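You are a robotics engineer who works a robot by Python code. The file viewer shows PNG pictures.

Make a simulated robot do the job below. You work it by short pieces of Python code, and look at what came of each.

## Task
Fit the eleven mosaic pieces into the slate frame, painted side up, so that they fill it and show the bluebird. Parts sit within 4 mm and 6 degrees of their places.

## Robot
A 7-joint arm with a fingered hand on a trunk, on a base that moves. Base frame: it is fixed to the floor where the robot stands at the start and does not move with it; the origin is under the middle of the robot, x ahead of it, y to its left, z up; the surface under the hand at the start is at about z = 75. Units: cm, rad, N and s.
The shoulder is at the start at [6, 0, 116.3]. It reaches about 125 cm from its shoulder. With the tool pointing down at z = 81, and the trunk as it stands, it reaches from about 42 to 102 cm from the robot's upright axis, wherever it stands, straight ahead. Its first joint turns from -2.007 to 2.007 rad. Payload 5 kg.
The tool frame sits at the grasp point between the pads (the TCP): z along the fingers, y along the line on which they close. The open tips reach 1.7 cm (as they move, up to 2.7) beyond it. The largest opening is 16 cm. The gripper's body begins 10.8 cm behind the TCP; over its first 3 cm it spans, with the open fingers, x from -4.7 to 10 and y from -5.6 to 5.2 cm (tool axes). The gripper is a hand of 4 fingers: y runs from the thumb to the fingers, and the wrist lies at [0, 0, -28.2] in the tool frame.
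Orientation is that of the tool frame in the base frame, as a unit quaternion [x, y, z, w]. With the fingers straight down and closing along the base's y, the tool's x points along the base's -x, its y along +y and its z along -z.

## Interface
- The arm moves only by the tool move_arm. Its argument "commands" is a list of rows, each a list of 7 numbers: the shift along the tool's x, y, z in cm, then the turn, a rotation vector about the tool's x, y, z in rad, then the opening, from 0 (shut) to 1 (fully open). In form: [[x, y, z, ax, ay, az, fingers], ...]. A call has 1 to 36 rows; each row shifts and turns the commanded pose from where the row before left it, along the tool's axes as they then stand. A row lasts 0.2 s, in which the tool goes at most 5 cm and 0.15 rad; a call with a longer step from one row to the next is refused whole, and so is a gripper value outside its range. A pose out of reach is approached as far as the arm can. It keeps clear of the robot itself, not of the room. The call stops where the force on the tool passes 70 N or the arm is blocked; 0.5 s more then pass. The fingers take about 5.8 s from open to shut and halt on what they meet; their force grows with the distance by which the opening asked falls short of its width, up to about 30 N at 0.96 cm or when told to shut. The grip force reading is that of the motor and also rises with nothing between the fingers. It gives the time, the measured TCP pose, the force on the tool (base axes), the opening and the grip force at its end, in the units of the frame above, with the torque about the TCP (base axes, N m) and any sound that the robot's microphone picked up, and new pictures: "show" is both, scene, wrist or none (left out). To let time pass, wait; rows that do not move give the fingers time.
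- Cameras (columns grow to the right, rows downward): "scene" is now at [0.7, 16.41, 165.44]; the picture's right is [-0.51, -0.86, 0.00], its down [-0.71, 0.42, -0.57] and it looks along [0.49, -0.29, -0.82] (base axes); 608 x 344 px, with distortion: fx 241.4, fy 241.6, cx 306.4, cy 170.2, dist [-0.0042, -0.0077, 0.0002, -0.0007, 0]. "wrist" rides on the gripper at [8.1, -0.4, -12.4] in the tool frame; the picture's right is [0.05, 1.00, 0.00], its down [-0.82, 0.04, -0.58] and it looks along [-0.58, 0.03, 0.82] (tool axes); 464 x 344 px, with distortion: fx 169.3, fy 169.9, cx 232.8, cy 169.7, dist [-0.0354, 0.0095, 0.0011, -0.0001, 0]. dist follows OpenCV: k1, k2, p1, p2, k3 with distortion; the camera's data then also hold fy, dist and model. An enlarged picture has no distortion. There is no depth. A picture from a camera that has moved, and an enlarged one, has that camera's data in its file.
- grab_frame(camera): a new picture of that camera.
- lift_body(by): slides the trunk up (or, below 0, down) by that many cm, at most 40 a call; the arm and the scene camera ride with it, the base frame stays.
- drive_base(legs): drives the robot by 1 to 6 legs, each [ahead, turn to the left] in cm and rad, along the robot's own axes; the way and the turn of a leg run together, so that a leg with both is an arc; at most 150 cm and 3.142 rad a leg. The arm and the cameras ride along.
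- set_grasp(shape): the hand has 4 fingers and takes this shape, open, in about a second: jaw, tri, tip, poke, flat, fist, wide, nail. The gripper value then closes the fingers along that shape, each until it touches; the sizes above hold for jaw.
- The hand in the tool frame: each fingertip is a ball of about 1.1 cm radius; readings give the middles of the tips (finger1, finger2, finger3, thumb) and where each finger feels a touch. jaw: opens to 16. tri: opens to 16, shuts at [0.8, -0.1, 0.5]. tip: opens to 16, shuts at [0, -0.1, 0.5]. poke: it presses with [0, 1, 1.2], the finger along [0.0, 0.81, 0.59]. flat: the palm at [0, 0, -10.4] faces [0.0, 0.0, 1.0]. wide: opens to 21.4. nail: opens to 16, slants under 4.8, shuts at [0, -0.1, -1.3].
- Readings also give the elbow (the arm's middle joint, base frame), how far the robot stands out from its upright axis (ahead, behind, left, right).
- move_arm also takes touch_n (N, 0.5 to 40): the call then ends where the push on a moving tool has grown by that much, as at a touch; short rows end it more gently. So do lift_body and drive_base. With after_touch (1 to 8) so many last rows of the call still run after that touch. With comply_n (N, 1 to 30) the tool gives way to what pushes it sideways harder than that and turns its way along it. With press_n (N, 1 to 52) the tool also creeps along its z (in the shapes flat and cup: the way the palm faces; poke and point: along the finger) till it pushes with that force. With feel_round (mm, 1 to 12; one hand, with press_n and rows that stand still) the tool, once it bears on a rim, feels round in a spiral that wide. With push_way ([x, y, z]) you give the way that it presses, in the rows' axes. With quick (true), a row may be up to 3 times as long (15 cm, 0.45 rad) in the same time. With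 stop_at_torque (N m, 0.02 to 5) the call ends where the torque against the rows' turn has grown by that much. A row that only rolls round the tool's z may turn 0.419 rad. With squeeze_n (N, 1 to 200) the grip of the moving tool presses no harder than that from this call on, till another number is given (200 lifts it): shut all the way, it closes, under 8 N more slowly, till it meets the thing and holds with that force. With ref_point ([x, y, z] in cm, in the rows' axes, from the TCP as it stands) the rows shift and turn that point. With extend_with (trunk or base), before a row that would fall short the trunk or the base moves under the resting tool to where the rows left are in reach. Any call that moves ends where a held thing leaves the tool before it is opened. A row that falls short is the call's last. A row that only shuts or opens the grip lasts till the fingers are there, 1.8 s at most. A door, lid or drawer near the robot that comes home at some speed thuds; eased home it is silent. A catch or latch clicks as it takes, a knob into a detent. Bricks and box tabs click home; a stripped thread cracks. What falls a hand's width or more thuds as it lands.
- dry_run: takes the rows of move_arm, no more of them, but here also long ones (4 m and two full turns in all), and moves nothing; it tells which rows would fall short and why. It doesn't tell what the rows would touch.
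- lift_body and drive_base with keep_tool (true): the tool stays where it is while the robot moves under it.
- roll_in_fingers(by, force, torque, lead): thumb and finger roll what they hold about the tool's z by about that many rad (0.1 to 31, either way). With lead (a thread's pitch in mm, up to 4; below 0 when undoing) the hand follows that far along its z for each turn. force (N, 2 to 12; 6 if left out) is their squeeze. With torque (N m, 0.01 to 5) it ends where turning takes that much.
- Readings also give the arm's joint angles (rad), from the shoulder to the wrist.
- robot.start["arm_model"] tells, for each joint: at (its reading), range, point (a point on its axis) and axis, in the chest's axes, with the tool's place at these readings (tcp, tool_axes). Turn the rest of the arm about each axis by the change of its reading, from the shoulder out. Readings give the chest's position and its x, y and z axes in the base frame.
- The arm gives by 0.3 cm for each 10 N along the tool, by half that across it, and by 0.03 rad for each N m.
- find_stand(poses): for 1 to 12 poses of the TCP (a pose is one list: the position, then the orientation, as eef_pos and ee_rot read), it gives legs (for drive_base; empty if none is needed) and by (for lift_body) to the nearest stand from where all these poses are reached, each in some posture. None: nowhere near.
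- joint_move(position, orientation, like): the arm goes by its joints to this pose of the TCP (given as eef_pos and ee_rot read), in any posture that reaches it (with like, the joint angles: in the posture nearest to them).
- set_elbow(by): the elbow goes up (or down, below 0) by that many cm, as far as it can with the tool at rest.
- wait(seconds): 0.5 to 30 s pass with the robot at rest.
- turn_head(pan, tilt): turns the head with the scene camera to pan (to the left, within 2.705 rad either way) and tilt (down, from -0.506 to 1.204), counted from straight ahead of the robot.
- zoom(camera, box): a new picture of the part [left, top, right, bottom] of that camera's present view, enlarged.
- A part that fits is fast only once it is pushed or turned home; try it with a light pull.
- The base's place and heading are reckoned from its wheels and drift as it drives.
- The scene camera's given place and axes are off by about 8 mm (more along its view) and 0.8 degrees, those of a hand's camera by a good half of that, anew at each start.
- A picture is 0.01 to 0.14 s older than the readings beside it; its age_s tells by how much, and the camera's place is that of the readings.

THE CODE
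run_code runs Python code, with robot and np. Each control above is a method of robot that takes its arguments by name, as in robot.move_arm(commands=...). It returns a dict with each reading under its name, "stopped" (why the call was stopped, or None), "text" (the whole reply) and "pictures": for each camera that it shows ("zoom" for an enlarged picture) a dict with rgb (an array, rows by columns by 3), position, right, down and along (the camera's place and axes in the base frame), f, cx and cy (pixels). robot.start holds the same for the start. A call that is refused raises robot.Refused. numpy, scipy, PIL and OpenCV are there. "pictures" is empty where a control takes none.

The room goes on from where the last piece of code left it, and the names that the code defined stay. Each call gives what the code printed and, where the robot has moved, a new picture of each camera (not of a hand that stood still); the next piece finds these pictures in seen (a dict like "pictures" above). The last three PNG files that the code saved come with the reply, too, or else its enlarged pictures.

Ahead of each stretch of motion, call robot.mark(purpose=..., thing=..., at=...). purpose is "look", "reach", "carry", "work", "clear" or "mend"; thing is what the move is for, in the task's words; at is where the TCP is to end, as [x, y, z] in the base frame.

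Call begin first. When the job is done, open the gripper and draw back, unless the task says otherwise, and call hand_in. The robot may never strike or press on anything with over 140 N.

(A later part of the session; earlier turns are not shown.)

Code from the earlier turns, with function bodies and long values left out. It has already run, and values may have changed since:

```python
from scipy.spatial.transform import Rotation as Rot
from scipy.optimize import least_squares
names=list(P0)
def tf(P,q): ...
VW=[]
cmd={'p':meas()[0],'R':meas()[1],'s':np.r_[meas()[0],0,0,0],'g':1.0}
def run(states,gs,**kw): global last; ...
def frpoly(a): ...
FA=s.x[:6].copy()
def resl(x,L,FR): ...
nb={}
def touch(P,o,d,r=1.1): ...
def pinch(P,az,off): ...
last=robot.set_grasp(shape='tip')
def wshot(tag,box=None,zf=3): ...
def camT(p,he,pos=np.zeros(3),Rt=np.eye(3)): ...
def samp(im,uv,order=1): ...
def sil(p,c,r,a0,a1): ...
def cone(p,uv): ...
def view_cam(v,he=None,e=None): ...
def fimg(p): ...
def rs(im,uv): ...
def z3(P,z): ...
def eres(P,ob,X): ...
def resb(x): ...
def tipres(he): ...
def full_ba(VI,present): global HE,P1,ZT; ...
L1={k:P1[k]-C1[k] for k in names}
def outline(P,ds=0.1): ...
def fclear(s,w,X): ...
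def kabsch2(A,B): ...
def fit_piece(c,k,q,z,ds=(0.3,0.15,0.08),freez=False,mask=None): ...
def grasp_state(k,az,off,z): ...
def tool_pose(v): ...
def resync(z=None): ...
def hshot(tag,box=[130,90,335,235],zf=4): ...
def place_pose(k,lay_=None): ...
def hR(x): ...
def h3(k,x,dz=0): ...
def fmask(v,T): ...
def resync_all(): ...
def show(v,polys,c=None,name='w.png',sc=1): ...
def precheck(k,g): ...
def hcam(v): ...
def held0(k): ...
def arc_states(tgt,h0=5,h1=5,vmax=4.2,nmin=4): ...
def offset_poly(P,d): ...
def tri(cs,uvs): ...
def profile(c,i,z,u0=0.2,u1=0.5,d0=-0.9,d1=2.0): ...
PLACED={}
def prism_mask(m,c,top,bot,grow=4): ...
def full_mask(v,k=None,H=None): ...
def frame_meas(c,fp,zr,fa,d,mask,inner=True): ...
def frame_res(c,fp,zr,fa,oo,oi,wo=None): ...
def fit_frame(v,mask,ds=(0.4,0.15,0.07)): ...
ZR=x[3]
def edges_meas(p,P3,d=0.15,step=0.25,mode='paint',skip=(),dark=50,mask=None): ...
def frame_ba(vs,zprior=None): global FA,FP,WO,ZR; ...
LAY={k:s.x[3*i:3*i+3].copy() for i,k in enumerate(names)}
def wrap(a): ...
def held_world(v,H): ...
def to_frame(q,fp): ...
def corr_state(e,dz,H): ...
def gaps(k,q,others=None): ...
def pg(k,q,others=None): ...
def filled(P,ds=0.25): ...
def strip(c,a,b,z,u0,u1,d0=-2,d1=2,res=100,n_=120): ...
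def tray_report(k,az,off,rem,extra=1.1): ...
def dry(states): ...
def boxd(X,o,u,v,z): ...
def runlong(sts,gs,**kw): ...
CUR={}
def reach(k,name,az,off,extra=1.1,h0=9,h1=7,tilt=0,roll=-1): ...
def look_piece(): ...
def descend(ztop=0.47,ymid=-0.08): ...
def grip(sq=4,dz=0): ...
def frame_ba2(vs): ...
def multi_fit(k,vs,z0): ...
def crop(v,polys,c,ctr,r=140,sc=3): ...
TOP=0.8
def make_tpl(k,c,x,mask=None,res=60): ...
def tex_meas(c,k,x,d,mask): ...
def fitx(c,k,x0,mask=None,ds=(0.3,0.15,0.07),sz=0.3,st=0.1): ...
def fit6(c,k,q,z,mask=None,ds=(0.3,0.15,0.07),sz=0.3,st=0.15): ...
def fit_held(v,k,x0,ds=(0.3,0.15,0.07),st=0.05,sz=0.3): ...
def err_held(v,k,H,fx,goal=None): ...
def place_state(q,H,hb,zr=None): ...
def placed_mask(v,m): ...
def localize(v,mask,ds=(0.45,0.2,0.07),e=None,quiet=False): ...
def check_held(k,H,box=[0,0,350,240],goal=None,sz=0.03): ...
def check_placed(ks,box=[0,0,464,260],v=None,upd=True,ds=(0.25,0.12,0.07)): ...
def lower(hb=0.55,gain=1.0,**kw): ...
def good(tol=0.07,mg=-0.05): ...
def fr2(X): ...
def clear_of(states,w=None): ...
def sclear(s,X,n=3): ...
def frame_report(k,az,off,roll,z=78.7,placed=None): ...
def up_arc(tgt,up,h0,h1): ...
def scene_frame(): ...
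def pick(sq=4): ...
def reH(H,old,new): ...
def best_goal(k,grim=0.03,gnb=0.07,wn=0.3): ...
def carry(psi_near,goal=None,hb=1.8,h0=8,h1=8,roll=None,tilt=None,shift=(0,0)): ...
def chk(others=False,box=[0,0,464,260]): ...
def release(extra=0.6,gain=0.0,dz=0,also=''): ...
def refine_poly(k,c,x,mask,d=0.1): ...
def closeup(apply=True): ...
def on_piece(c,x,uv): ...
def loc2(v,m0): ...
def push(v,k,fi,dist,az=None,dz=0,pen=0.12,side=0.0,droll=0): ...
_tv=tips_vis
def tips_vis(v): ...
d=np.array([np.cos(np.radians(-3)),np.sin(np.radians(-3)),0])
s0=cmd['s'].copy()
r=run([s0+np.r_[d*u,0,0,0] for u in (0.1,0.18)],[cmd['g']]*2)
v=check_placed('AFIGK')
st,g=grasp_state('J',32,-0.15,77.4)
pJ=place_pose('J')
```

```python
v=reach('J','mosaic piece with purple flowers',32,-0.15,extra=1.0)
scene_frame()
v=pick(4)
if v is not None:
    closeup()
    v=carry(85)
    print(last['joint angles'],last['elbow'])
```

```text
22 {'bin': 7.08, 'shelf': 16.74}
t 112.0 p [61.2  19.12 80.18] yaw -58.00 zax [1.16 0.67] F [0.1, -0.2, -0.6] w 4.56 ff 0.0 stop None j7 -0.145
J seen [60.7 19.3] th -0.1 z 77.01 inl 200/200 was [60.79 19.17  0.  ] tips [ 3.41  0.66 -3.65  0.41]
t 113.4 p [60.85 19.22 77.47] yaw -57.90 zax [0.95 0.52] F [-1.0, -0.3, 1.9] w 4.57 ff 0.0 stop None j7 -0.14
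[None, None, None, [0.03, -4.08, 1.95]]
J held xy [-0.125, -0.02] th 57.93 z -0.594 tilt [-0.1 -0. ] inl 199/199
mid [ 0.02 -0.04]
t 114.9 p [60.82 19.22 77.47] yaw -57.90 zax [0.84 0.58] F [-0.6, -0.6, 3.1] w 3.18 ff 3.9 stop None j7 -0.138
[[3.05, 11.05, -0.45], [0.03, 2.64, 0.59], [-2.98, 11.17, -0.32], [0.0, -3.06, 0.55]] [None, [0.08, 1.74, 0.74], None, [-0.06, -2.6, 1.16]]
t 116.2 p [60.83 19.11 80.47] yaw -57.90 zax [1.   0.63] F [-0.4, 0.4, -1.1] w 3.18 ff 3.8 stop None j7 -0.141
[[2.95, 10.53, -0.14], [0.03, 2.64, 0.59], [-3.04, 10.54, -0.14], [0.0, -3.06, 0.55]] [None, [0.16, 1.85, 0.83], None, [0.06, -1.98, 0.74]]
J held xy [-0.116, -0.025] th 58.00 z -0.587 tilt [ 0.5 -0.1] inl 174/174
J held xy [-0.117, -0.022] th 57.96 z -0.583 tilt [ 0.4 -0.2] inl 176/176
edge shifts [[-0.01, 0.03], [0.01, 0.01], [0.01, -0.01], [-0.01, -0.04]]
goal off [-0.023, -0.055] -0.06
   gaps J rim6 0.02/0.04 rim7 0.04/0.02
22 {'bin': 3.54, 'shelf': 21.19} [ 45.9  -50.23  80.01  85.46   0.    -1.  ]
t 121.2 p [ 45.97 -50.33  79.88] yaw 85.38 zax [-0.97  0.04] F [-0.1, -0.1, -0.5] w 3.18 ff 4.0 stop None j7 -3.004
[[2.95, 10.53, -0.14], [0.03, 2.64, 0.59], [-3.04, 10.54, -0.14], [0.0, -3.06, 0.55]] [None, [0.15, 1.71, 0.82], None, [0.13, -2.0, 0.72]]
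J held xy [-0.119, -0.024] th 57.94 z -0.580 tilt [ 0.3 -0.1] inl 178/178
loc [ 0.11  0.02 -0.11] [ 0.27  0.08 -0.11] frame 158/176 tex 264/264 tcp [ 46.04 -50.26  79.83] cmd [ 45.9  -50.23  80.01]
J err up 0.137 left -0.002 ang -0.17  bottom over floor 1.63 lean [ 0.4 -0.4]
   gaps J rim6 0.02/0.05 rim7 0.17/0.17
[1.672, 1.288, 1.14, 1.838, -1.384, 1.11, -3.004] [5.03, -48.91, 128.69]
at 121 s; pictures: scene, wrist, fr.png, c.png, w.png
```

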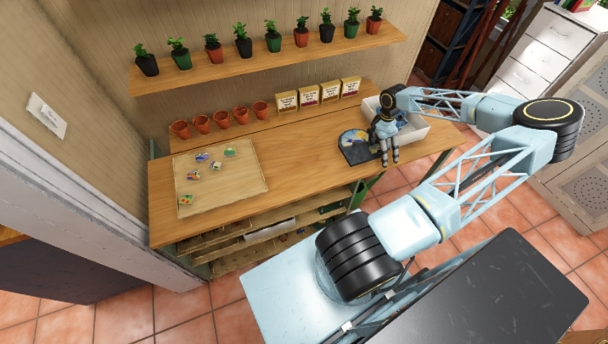

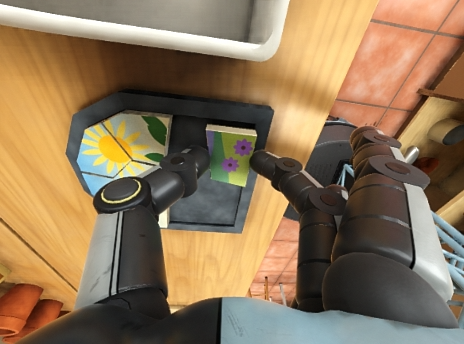

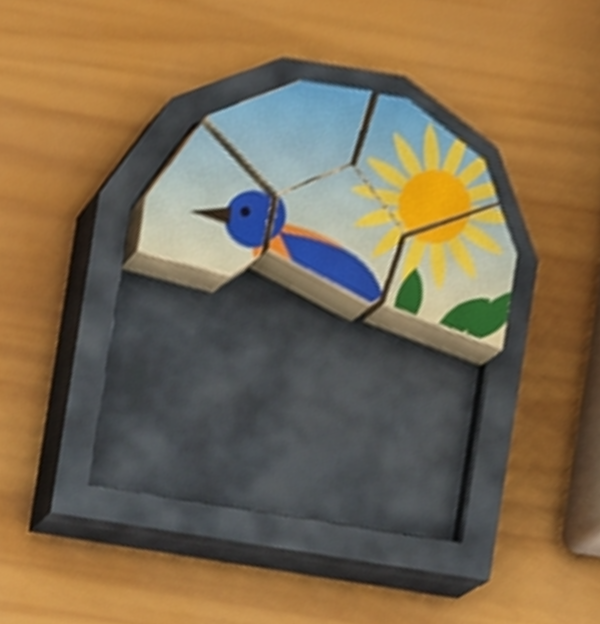

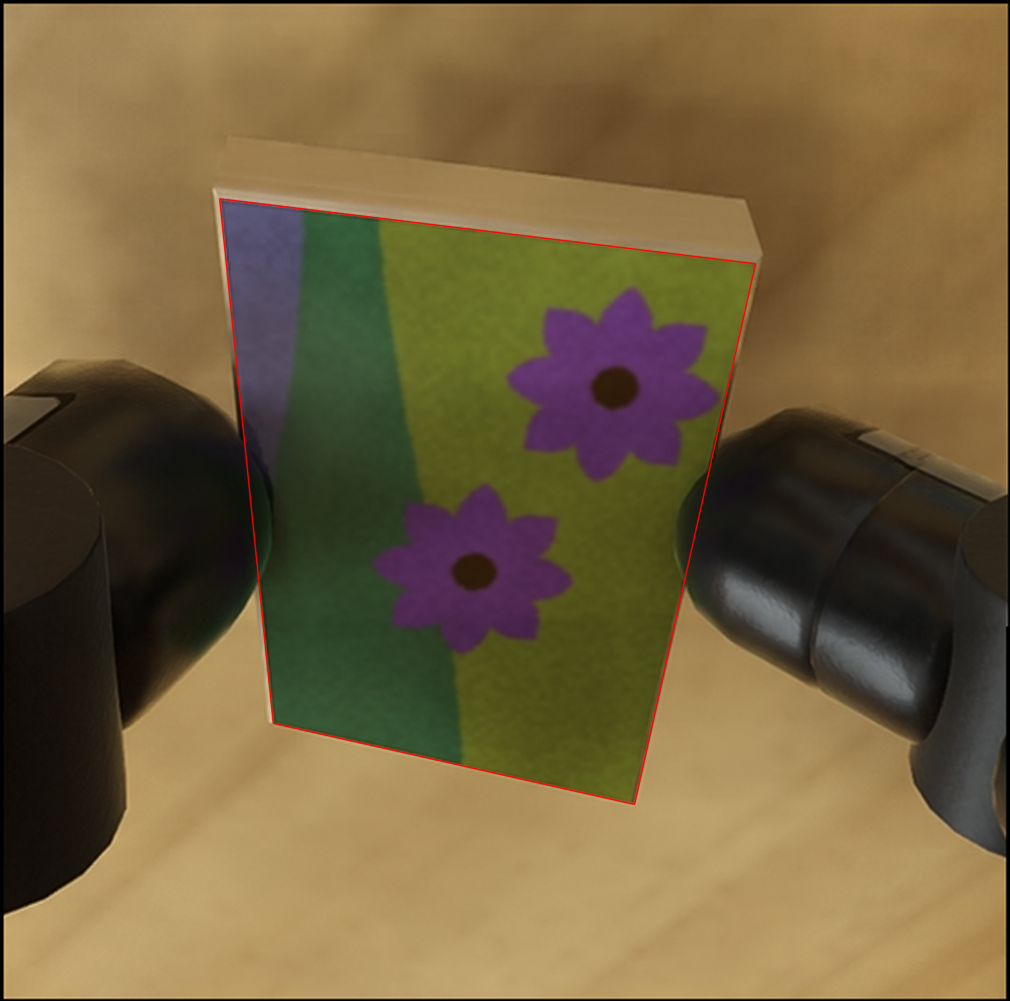

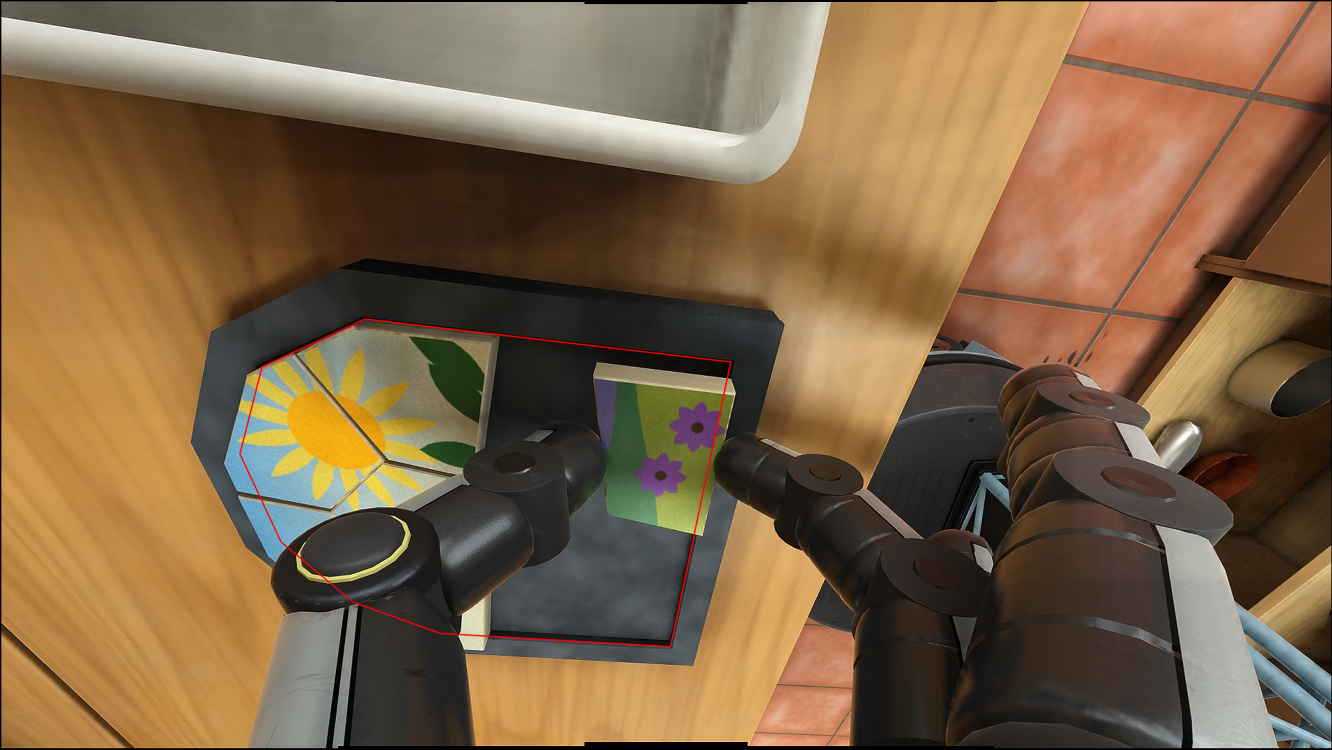

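```python
def finish(hbr=0.42,extra=0.6,tol=0.15):
    if VW[-1]['locok'] and np.linalg.norm(CUR['e'][:2])<tol and abs(np.degrees(CUR['e'][2]))<1:
        CUR['skip']=CUR['k'];v=release(extra,0.85,dz=min(0,hbr-CUR['hb']));CUR['skip']='';return v
    print('NOT RELEASED');return VW[-1]
v=lower(0.52,0.85)
v=finish()
```

```text
t 122.7 p [ 45.83 -50.26  78.67] yaw 85.38 zax [-0.97  0.04] F [0.3, 0.1, 0.1] w 3.18 ff 3.6 stop None j7 -2.998
[None, [0.11, 1.8, 0.85], None, [0.15, -2.05, 0.66]]
J held xy [-0.118, -0.023] th 57.95 z -0.582 tilt [ 0.4 -0.1] inl 178/178
loc [ 0.1  -0.01 -0.03] [-0.01 -0.08 -0.19] frame 162/168 tex 238/238 tcp [ 45.91 -50.24  78.75] cmd [ 45.79 -50.21  78.9 ]
J err up 0.010 left -0.012 ang -0.17  bottom over floor 0.54 lean [ 0.3 -0.1]
   gaps J rim6 0.00/0.04 rim7 0.04/0.04
t 124.5 p [ 45.95 -50.36  78.4 ] yaw 85.87 zax [-0.97  0.04] F [1.0, 0.4, -0.7] w 4.05 ff 0.1 stop None j7 -3.007
None
loc [0.07 0.02 0.01] [-0.   -0.07 -0.  ] frame 165/171 tex 226/226 tcp [ 45.93 -50.26  78.6 ] cmd [ 45.78 -50.2   78.77]
J off up 0.018 left -0.077 ang 0.56 inl 201/201 | free: dz 0.01 tilt [-0.  -0.1] 201/201
   gaps J rim6 0.03/-0.00 rim7 0.11/0.03
at 124 s; pictures: scene, wrist, w.png
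```

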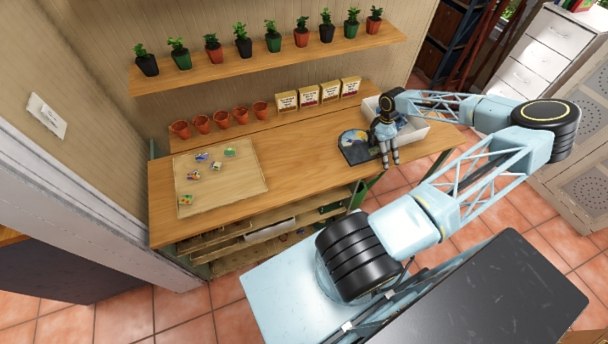

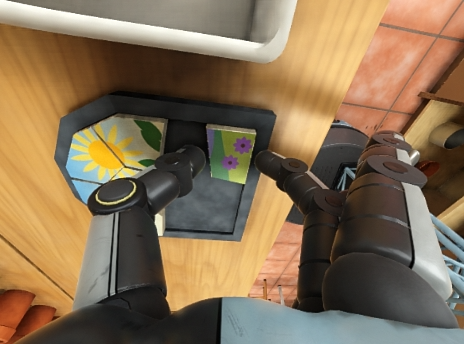

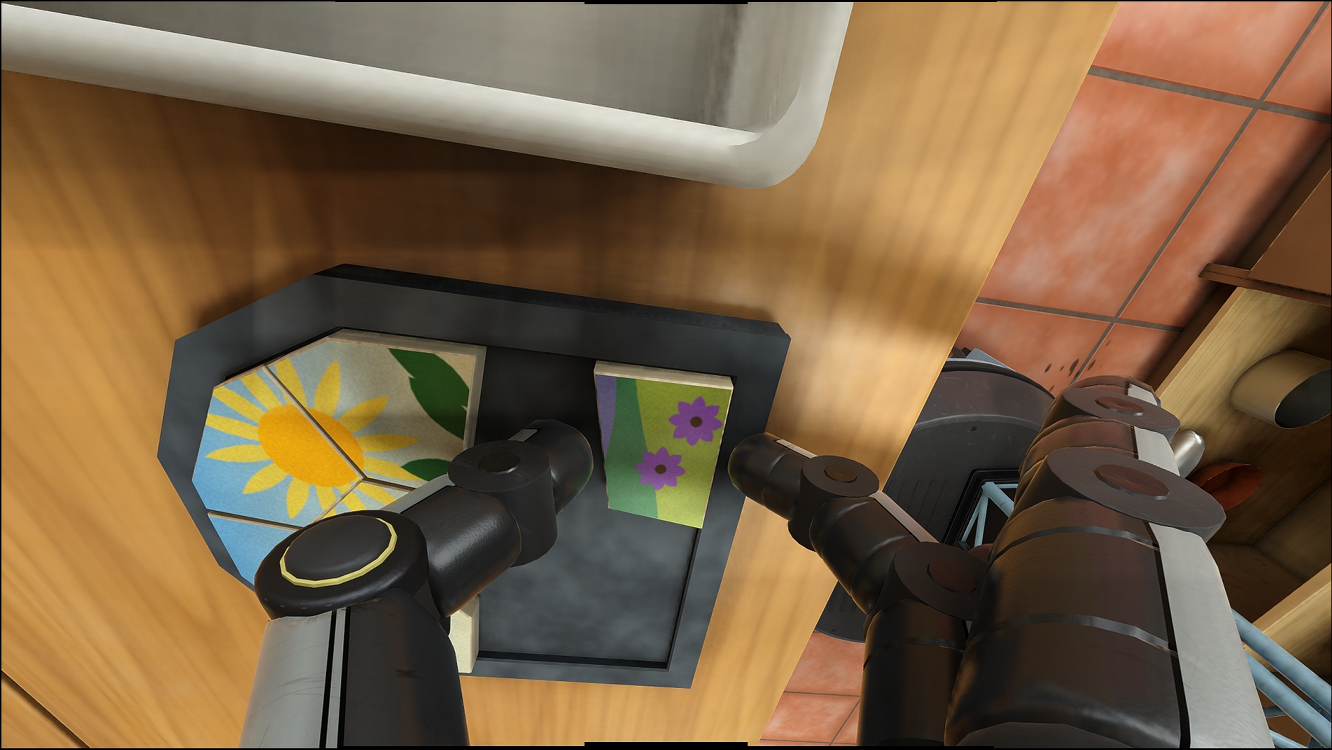

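```python
q=best_goal('B',gnb=0.1,wn=0.1)
if np.mean([np.mean(g) for n,g in gaps('B',q) if n in 'GJ'])<0.1:
    v=push(v,'J',1,0.12,dz=0.05,pen=0.1);best_goal('B',gnb=0.1,wn=0.1)
st,g=grasp_state('H',150,0,77.4);pH=place_pose('H');print(st)
dry([cmd['s']+[0,0,6,0,0,0],[*st[:2],84,60,0,-1],[*st[:2],77.4,60,0,-1],[*st[:2],84,60,0,-1],[*pH[:2],84,83,0,-1],[*pH[:2],78.6,85,0,-1]])
```

```text
goal off [0.011, 0.001] 0.19
   gaps B rim6 0.07/0.07 G 0.06/0.05 J 0.09/0.09 A 0.14/0.15
to contact 0.56 ball over top 0.53
{'bin': 3.5, 'shelf': 26.81}
t 125.9 p [ 45.2  -50.21  78.68] yaw 85.87 zax [-0.89  0.11] F [1.3, -0.7, -0.1] w 4.29 ff 0.0 stop None j7 -3.004
[None, None, None, [0.08, -2.48, 1.09]]
loc [ 0.16  0.04 -0.13] [-0.05 -0.06  0.01] frame 163/170 tex 252/252 tcp [ 45.31 -50.14  78.63] cmd [ 45.11 -50.15  78.82]
J off up -0.084 left -0.085 ang 0.16 inl 190/190 | free: dz 0.01 tilt [-0.  -0.1] 190/190
   gaps J rim6 0.00/0.00 rim7 -0.01/-0.05
goal off [-0.03, 0.003] 0.01
   gaps B rim6 0.07/0.08 G 0.09/0.10 J 0.16/0.15 A 0.17/0.18
[64.49 34.03 77.4  60.    0.    0.  ]
every row is in reach
fingertips at the last pose, as now bent (base frame): [[35.4, -42.0, 79.9], [44.7, -39.8, 77.8], [36.0, -36.0, 80.0], [51.4, -40.3, 78.0]]
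at 126 s; pictures: scene, wrist, w.png
```

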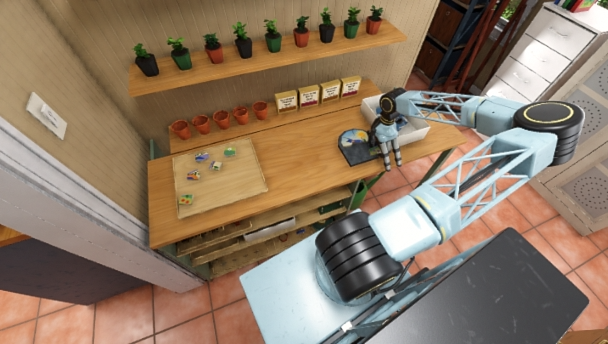

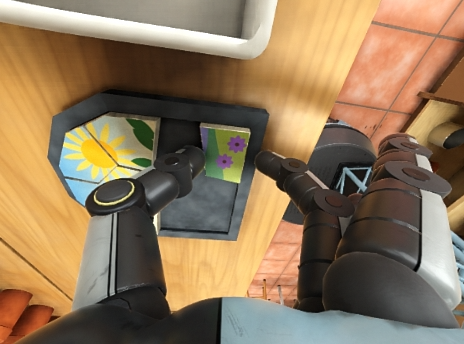

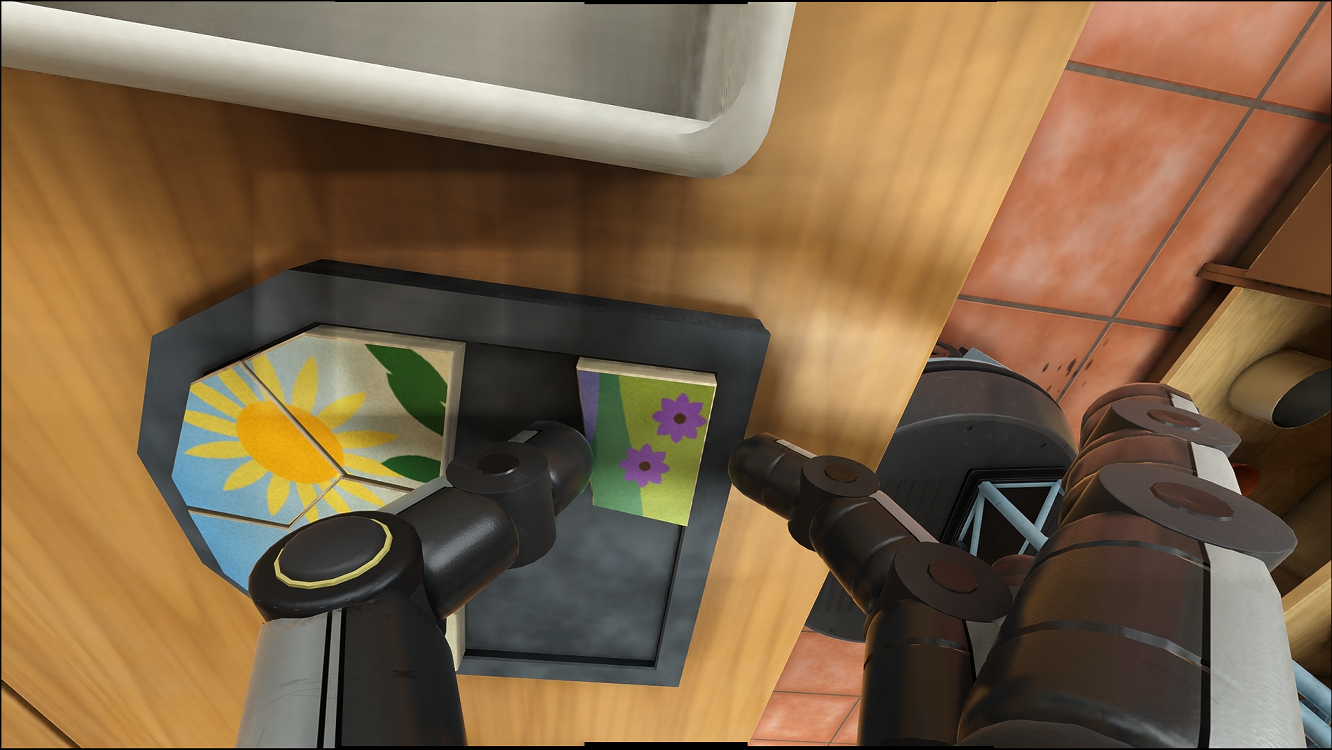

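```python
v=reach('H','mosaic piece with red flowers',150,0,extra=1.0)
if CUR['ok']: make_tpl('H',view_cam(v),CUR['x'],full_mask(v))
v=pick(4)
if v is not None:
    closeup()
    v=carry(83)
    print(last['joint angles'],last['elbow'])
```

```text
26 {'bin': 3.52, 'shelf': 21.22}
t 131.7 p [64.63 33.95 80.22] yaw 60.26 zax [-0.93  0.92] F [-1.1, 0.4, -0.4] w 5.13 ff 0.0 stop None j7 -1.206
H seen [64.65 34.16] th 0.1 z 76.94 inl 217/223 was [64.58 33.97  0.  ] tips [ 3.68  0.63 -3.81  0.33]
template H 127
t 133.0 p [64.73 34.2  77.43] yaw 60.26 zax [-0.93  0.92] F [-0.3, -0.3, 0.4] w 5.14 ff 0.0 stop None j7 -1.199
None
H held xy [0.008, -0.012] th -59.96 z -0.557 tilt [-0.   0.2] inl 192/192
mid [ 0.01 -0.05]
t 134.7 p [64.78 34.21 77.4 ] yaw 60.26 zax [-0.72  0.78] F [1.8, -0.7, 1.4] w 4.04 ff 4.0 stop None j7 -1.196
[[2.97, 10.79, -0.19], [-0.01, 2.88, 0.65], [-3.02, 10.96, -0.25], [-0.02, -3.33, 0.43]] [None, [0.05, 2.15, 0.74], None, [0.2, -2.97, 1.2]]
t 135.9 p [64.6  34.14 80.43] yaw 60.10 zax [-0.93  0.92] F [0.2, -0.9, -1.0] w 4.06 ff 4.5 stop None j7 -1.206
[[3.05, 10.5, -0.04], [-0.01, 2.88, 0.65], [-3.0, 10.57, -0.09], [-0.02, -3.33, 0.43]] [None, [0.0, 2.02, 0.63], None, [-0.06, -2.17, 0.63]]
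H held xy [-0.023, -0.062] th -60.00 z -0.526 tilt [0.2 0.1] inl 173/178
H held xy [-0.023, -0.059] th -60.04 z -0.522 tilt [0.2 0. ] inl 175/180
edge shifts [[-0.03, -0.03], [0.08, 0.07], [0.07, 0.04], [-0.09, -0.08]]
goal off [0.012, 0.124] -0.01
   gaps H rim0 0.04/0.03 rim7 0.03/0.03
23 {'bin': 11.42, 'shelf': 21.26} [ 47.77 -39.82  79.95  83.05   0.    -1.  ]
t 140.8 p [ 47.73 -39.95  79.81] yaw 82.79 zax [-1.02  0.63] F [-0.4, 0.5, 0.3] w 4.06 ff 3.9 stop None j7 -2.721
[[3.05, 10.5, -0.04], [-0.01, 2.88, 0.65], [-2.99, 10.52, -0.08], [-0.02, -3.33, 0.43]] [None, [-0.02, 2.12, 0.7], None, [0.01, -2.19, 0.57]]
H held xy [-0.023, -0.061] th -60.02 z -0.524 tilt [0.1 0. ] inl 195/195
loc [0.01 0.   0.1 ] [ 0.2  -0.13 -0.07] frame 75/75 tex 323/324 tcp [ 47.76 -39.88  79.98] cmd [ 47.77 -39.82  79.95]
H err up 0.005 left -0.054 ang -0.19  bottom over floor 1.83 lean [-0.  -0.5]
   gaps H rim0 0.08/0.10 rim7 0.02/0.04
[1.611, 1.269, 1.154, 2.009, -1.435, 1.087, -2.721] [8.04, -48.08, 129.46]
at 141 s; pictures: scene, wrist, c.png, w.png
```

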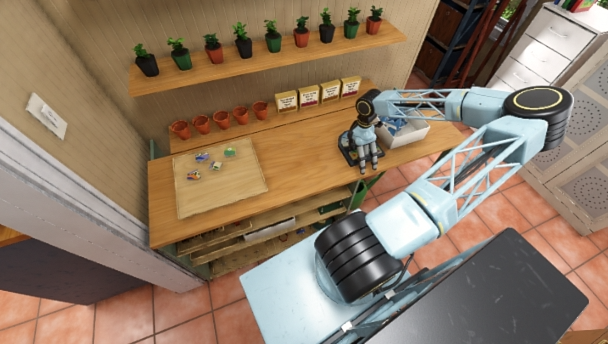

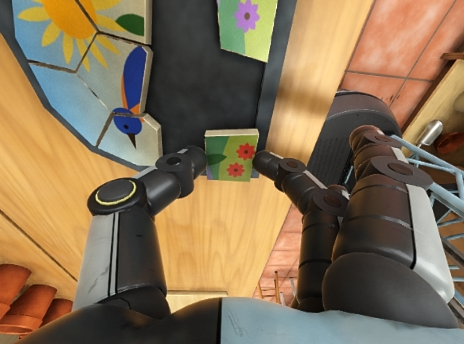

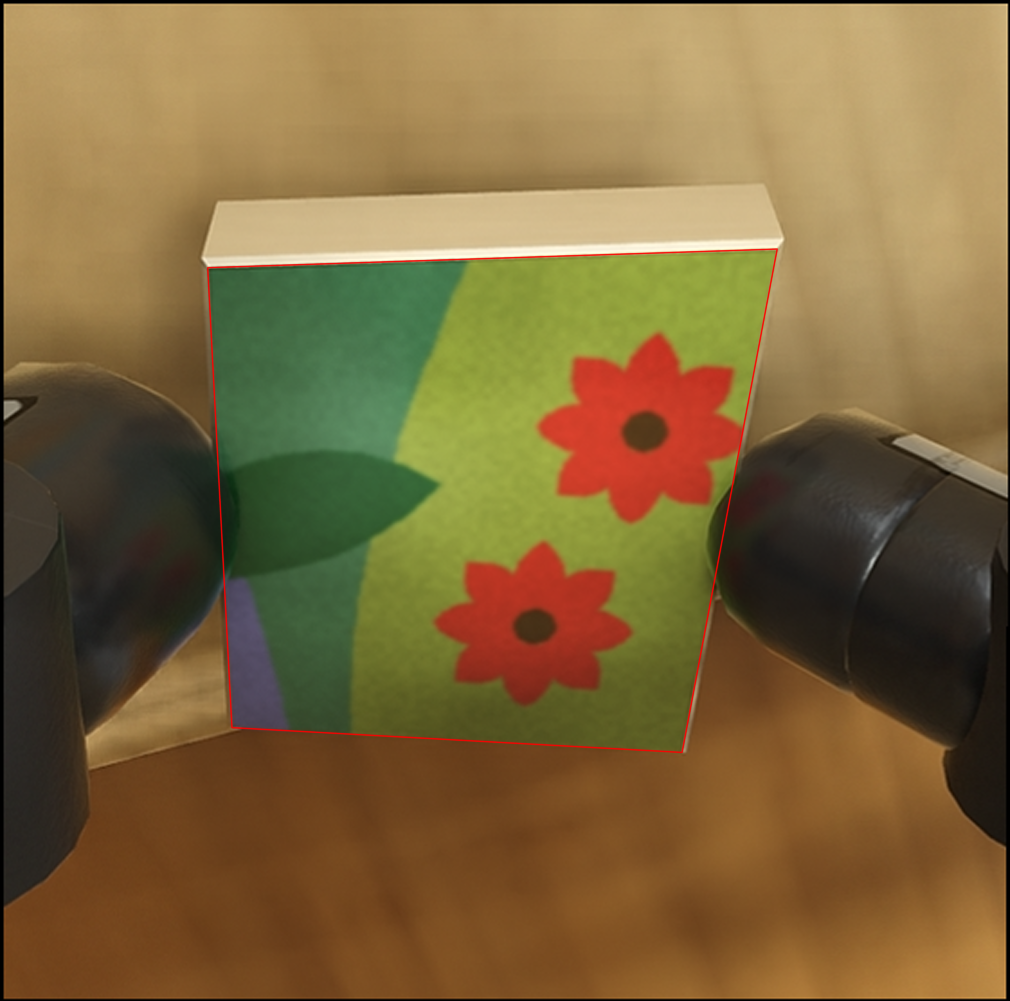

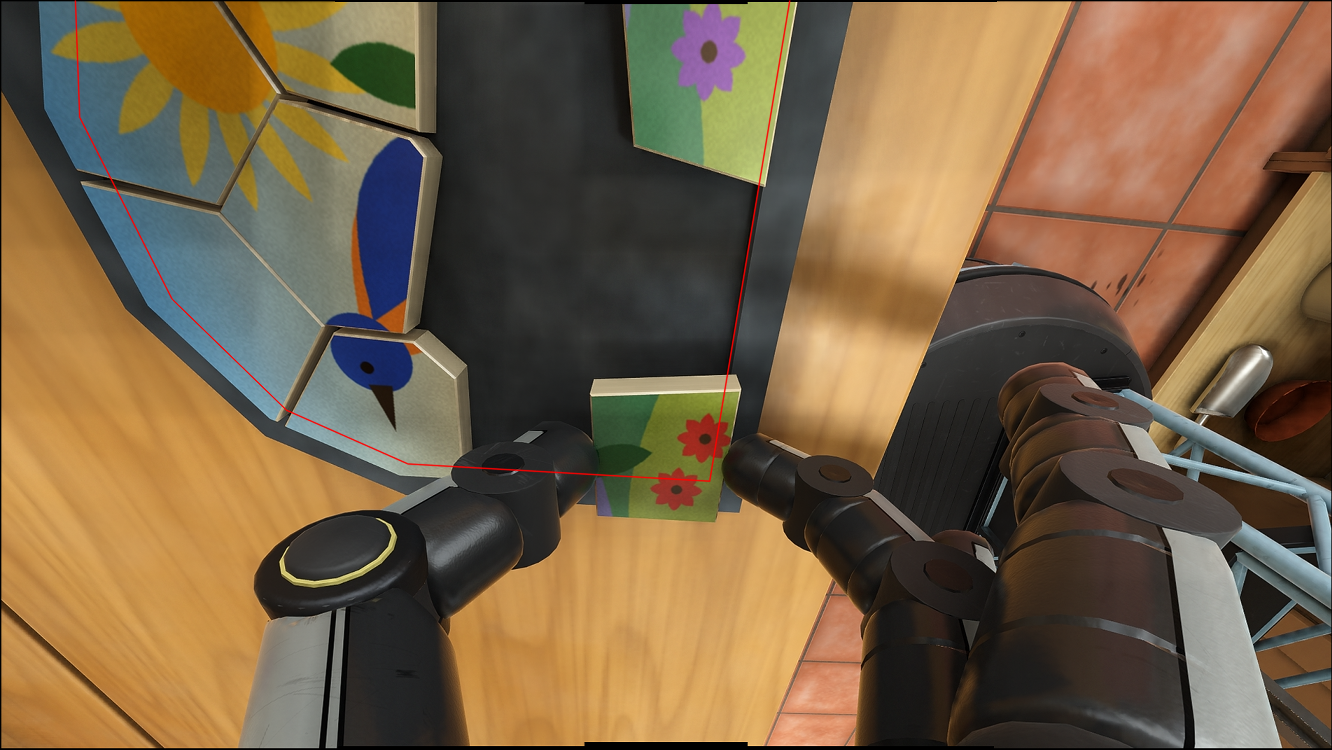

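```python
def refit_lay():
    global LAY
    s=least_squares(resl,np.r_[np.concatenate([LAY[k] for k in names]),.15,.15],args=(L1,frpoly(FA)))
    print('gaps',s.x[33:].round(3).tolist(),s.fun.std().round(3));LAY={k:s.x[3*i:3*i+3].copy() for i,k in enumerate(names)}
refit_lay()
CUR['goal']=CUR['goal']+[-0.02,0,0];CUR['e']=CUR['e']+[0.02,0,0]
v=lower(0.52,0.85)
v=finish()
best_goal('E',gnb=0.1,wn=0.1);best_goal('C',gnb=0.1,wn=0.1)
```

```text
gaps [0.171, 0.145] 0.013
t 142.3 p [ 47.82 -39.85  78.6 ] yaw 82.79 zax [-0.94  0.55] F [-0.6, 0.2, -0.6] w 4.06 ff 4.4 stop None j7 -2.712
[None, [0.05, 2.08, 0.74], None, [0.01, -2.21, 0.57]]
H held xy [-0.026, -0.061] th -60.02 z -0.518 tilt [0.1 0.1] inl 196/196
loc [ 0.06  0.01 -0.01] [ 0.19 -0.09 -0.16] frame 82/82 tex 293/293 tcp [ 47.85 -39.8   78.61] cmd [ 47.76 -39.77  78.64]
H err up 0.092 left 0.034 ang -0.20  bottom over floor 0.47 lean [ 0.  -0.3]
   gaps H rim0 -0.00/0.01 rim7 0.09/0.11
t 143.8 p [ 47.64 -39.89  78.51] yaw 83.52 zax [-0.94  0.54] F [-0.9, 0.1, 0.4] w 4.6 ff 0.0 stop None j7 -2.721
None
loc [ 0.08  0.01 -0.02] [ 0.18 -0.09 -0.13] frame 84/84 tex 290/291 tcp [ 47.74 -39.83  78.53] cmd [ 47.68 -39.78  78.59]
H off up -0.060 left 0.093 ang -0.57 inl 211/211 | free: dz 0.01 tilt [-0.1  0.1] 211/211
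   gaps H rim0 -0.01/0.03 rim7 0.01/0.06
goal off [-0.06, 0.062] -0.36
   gaps E rim0 0.03/0.02 K 0.06/0.07 H 0.08/0.05
goal off [-0.077, 0.0] 0.02
   gaps C rim7 0.02/0.01 H 0.19/0.14 J 0.14/0.19
at 144 s; pictures: scene, wrist, w.png
```

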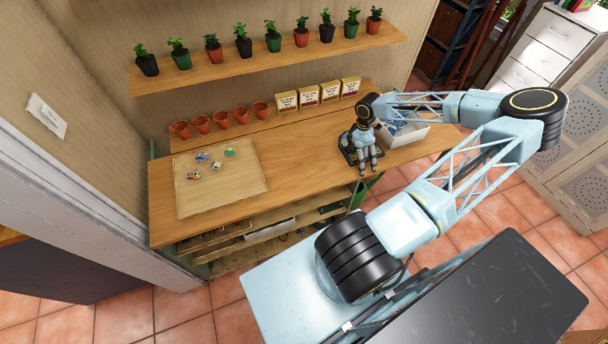

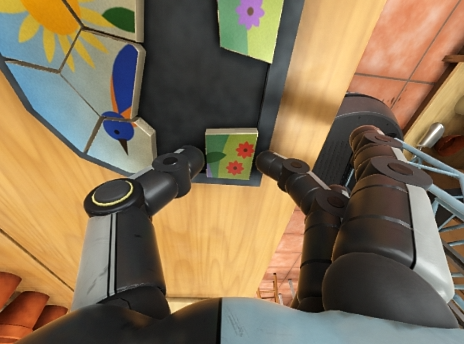

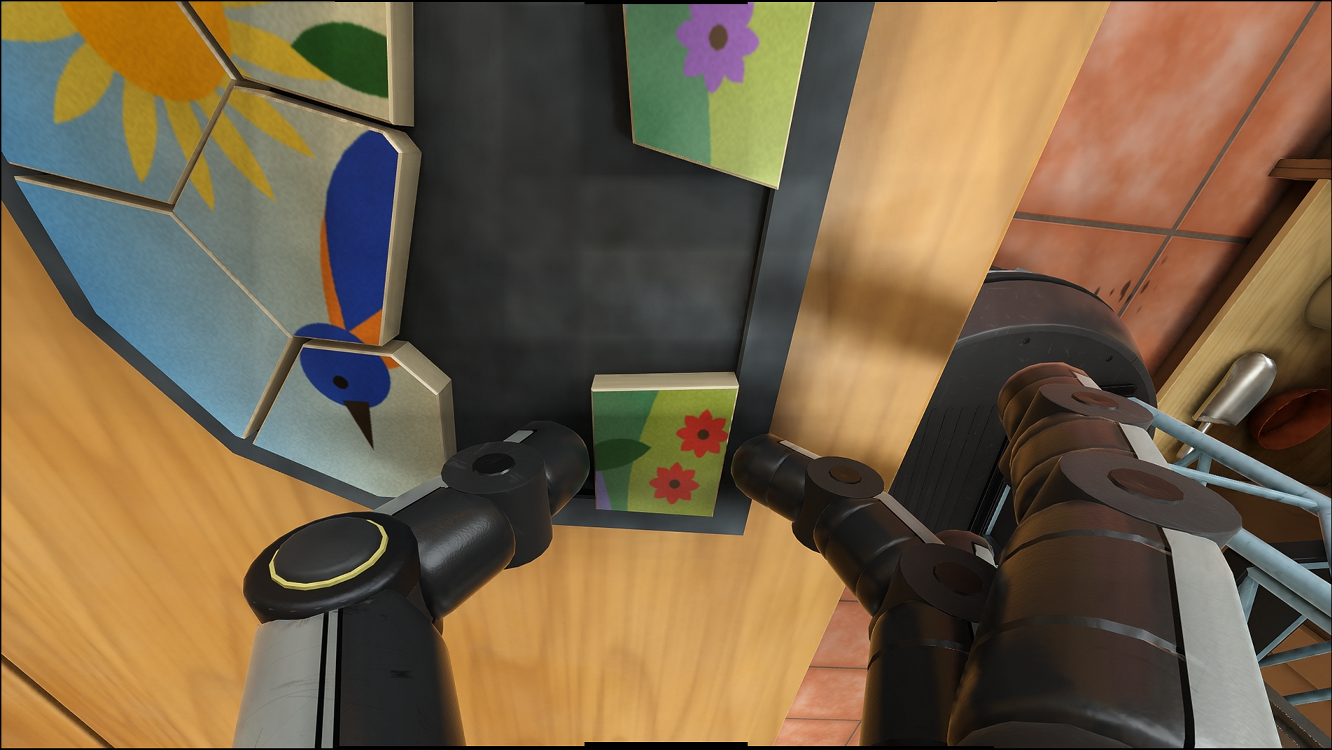

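```python
v=push(v,'H',1,0.1,dz=0.08,pen=0.1,az=165);best_goal('E',gnb=0.1,wn=0.1)
rem=[k for k in names if k not in PLACED]
for a_ in [('C',158,0.15),('C',-22,-0.15),('E',-38,0),('B',82,-0.15),('D',76,-0.15),('D',-104,0.15)]: tray_report(*a_,rem,1.0);frame_report(*a_,-1,78.55)
for roll,z_ in [(-1,78.7),(-1,79),(0,78.7),(1,78.7),(1,78.9),(2,78.9)]:
    for az,off in [(82,-0.15),(86,-0.1)]: frame_report('B',az,off,roll,z_)
tray_report('B',86,-0.1,rem,1.0)
```

```text
to contact 0.34 ball over top 0.55
{'bin': 10.6, 'shelf': 26.49}
t 145.0 p [ 47.35 -39.77  78.65] yaw 83.52 zax [-0.94  0.54] F [0.9, 0.2, 0.7] w 4.74 ff 0.0 stop None j7 -2.719
[None, None, None, [-0.01, -2.67, 1.11]]
loc [ 0.   -0.   -0.06] [ 0.16 -0.13 -0.13] frame 82/82 tex 286/287 tcp [ 47.3  -39.72  78.6 ] cmd [ 47.25 -39.67  78.67]
H off up -0.107 left 0.114 ang -0.10 inl 204/204 | free: dz 0.00 tilt [ 0.  -0.1] 204/204
   gaps H rim0 -0.01/-0.01 rim7 -0.01/-0.01
goal off [-0.083, 0.059] -0.26
   gaps E rim0 0.04/0.02 K 0.09/0.09 H 0.09/0.09
C 158 0.15 ['D', 'rim'] w 4.87 a 7 com 0.04 m 1.83 skew 1 {} {}
C 158 roll -1 z 78.55 psi 265 bin 8.84 8.84 tips {'rim': [4.99, 0.03]} side {'F': 0.27, 'I': 0.16, 'K': 0.16, 'A': 0.29}
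C -22 -0.15 ['rim', 'D'] w 4.87 a 7 com 0.04 m 1.83 skew 1 {} {}
C -22 roll -1 z 78.55 psi 85 bin 7.09 7.09 tips {'rim': [0.15, 5.05]} side {}
E -38 0 ['rim', 'D'] w 4.20 a 4 com 0.06 m 2.02 skew 0 {} {'C': -0.24}
E -38 roll -1 z 78.55 psi -365 bin 10.47 10.25 tips {'rim': [0.14, 4.4]} side {}
B 82 -0.15 ['D', 'rim'] w 5.95 a 7 com 0.04 m 1.06 skew 0 {} {}
B 82 roll -1 z 78.55 psi -16 bin -0.03 -0.12 tips {'rim': [5.83, 0.02]} side {'K': 0.16, 'H': 0.17}
D 76 -0.15 ['B', 'E'] w 5.07 a 11 com 0.04 m 1.21 skew 0 {} {}
D 76 roll -1 z 78.55 psi 168 bin -0.34 -0.34 tips {} side {}
D -104 0.15 ['E', 'B'] w 5.07 a 11 com 0.04 m 1.21 skew 0 {} {'E': -0.24}
D -104 roll -1 z 78.55 psi -12 bin 5.57 5.36 tips {} side {}
B 82 roll -1 z 78.7 psi -16 bin 0.06 -0.01 tips {'rim': [5.86, 0.17]} side {}
B 86 roll -1 z 78.7 psi -12 bin 0.1 0.03 tips {'rim': [5.56, 0.17]} side {}
B 82 roll -1 z 79 psi -16 bin 0.25 0.13 tips {} side {}
B 86 roll -1 z 79 psi -12 bin 0.29 0.18 tips {} side {}
B 82 roll 0 z 78.7 psi -16 bin 0.23 0.15 tips {'rim': [5.85, 0.25]} side {'K': 0.13, 'H': 0.14}
B 86 roll 0 z 78.7 psi -12 bin 0.27 0.2 tips {'rim': [5.55, 0.25]} side {'K': 0.13, 'H': 0.13}
B 82 roll 1 z 78.7 psi -16 bin 0.4 0.31 tips {} side {'K': -0.06, 'H': -0.05}
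B 86 roll 1 z 78.7 psi -12 bin 0.44 0.36 tips {} side {'K': -0.06, 'H': -0.06}
B 82 roll 1 z 78.9 psi -16 bin 0.53 0.38 tips {} side {'K': 0.14, 'H': 0.15}
B 86 roll 1 z 78.9 psi -12 bin 0.57 0.43 tips {} side {'K': 0.14, 'H': 0.14}
B 82 roll 2 z 78.9 psi -16 bin 0.7 0.53 tips {} side {'K': -0.05, 'H': -0.03}
B 86 roll 2 z 78.9 psi -12 bin 0.74 0.58 tips {} side {'K': -0.04, 'H': -0.04}
B 86 -0.1 ['D', 'rim'] w 5.98 a 11 com 0.02 m 0.73 skew 1 {} {}
at 145 s; pictures: scene, wrist, w.png
```

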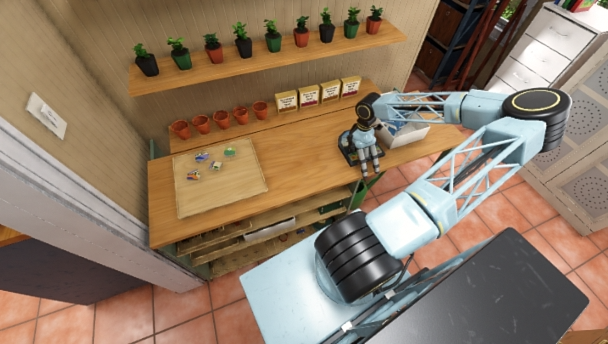

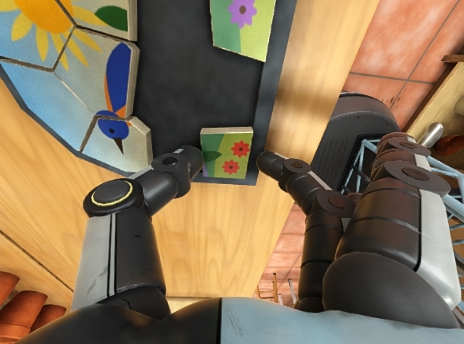

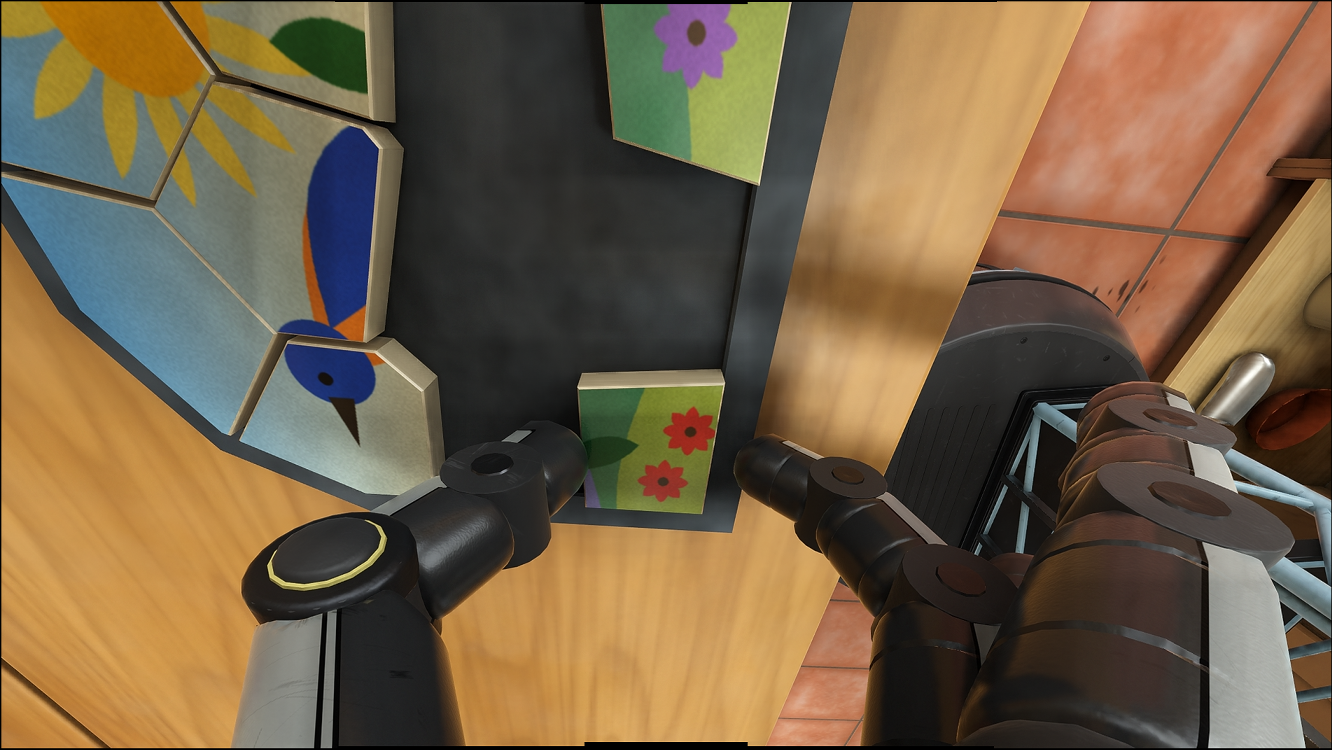

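```python
v=reach('C','mosaic piece with the white flower',158,0.15,extra=1.0)
v=pick(4)
if v is not None:
    closeup()
    v=carry(-95,best_goal('C',grim=0.02,gnb=0.17,wn=0.1))
    print(last['joint angles'],last['elbow'])
```

```text
20 {'bin': 10.93, 'shelf': 2.44}
t 149.5 p [79.8   9.38 80.28] yaw 67.83 zax [-1.21  0.57] F [0.0, 0.0, -0.6] w 5.84 ff 0.0 stop None j7 -1.861
C seen [79.81  9.72] th 0.2 z 76.95 inl 164/166 was [79.83  9.72  0.  ] tips [ 3.93  0.57 -4.19  0.33]
t 150.9 p [79.62  9.57 77.62] yaw 68.30 zax [-1.12  0.63] F [-0.7, 0.0, 1.8] w 5.84 ff 0.0 stop None j7 -1.862
[None, None, None, [0.31, -4.67, 1.78]]
C held xy [0.146, -0.096] th -68.19 z -0.576 tilt [-0.2  0.3] inl 164/165
mid [-0.   -0.11]
t 152.6 p [79.74  9.63 77.51] yaw 68.24 zax [-0.8   0.57] F [0.7, -0.2, 2.6] w 4.58 ff 3.8 stop None j7 -1.857
[[3.0, 11.0, -0.42], [0.03, 3.26, 0.56], [-3.01, 11.49, -0.58], [-0.04, -3.59, 0.42]] [None, [-0.12, 2.35, 0.66], None, [0.01, -3.18, 1.17]]
t 153.9 p [79.7   9.71 80.38] yaw 68.30 zax [-0.96  0.6 ] F [-0.3, 0.2, -0.1] w 4.62 ff 3.8 stop None j7 -1.864
[[3.04, 10.56, -0.09], [0.03, 3.27, 0.61], [-2.94, 10.86, -0.3], [-0.04, -3.59, 0.42]] [None, [-0.15, 2.4, 0.67], None, [-0.14, -2.5, 0.66]]
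C held xy [0.148, -0.01] th -68.24 z -0.559 tilt [0.  0.5] inl 141/142
C held xy [0.152, -0.007] th -68.31 z -0.559 tilt [0.  0.4] inl 141/142
edge shifts [[0.04, -0.02], [0.03, 0.02], [0.0, 0.0], [0.01, 0.03], [-0.03, 0.01]]
goal off [-0.061, -0.003] 0.28
   gaps C rim7 -0.00/0.04 H 0.18/0.16 J 0.18/0.17
24 {'bin': 9.03, 'shelf': 2.75} [ 47.38 -44.91  79.98 -94.06   0.    -1.  ]
t 159.2 p [ 47.35 -45.09  79.86] yaw -93.98 zax [1.07 0.37] F [0.4, -0.3, 0.2] w 4.61 ff 3.8 stop None j7 0.136
[[3.04, 10.56, -0.09], [0.03, 3.27, 0.61], [-2.95, 10.59, -0.13], [-0.04, -3.59, 0.42]] [None, [-0.08, 2.53, 0.7], None, [-0.17, -2.49, 0.62]]
C held xy [0.148, 0.0] th -68.26 z -0.559 tilt [-0.1  0.7] inl 129/130
loc [ 0.07  0.   -0.11] [ 0.22  0.16 -0.05] frame 131/133 tex 375/375 tcp [ 47.44 -45.    79.82] cmd [ 47.38 -44.91  79.98]
C err up 0.073 left -0.054 ang 0.04  bottom over floor 1.63 lean [ 0.2 -1.2]
J off up -0.116 left -0.100 ang 0.21 inl 165/165 | free: dz 0.00 tilt [0. 0.] 165/165
H off up -0.108 left 0.112 ang -0.06 inl 215/215 | free: dz -0.01 tilt [ 0.  -0.1] 215/215
   gaps C rim7 0.07/0.11 H 0.25/0.22 J 0.14/0.12
[1.473, 1.021, 0.838, 1.939, -1.147, 0.749, 0.136] [13.57, -43.63, 139.97]
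at 159 s; pictures: scene, wrist, c.png, w.png
```

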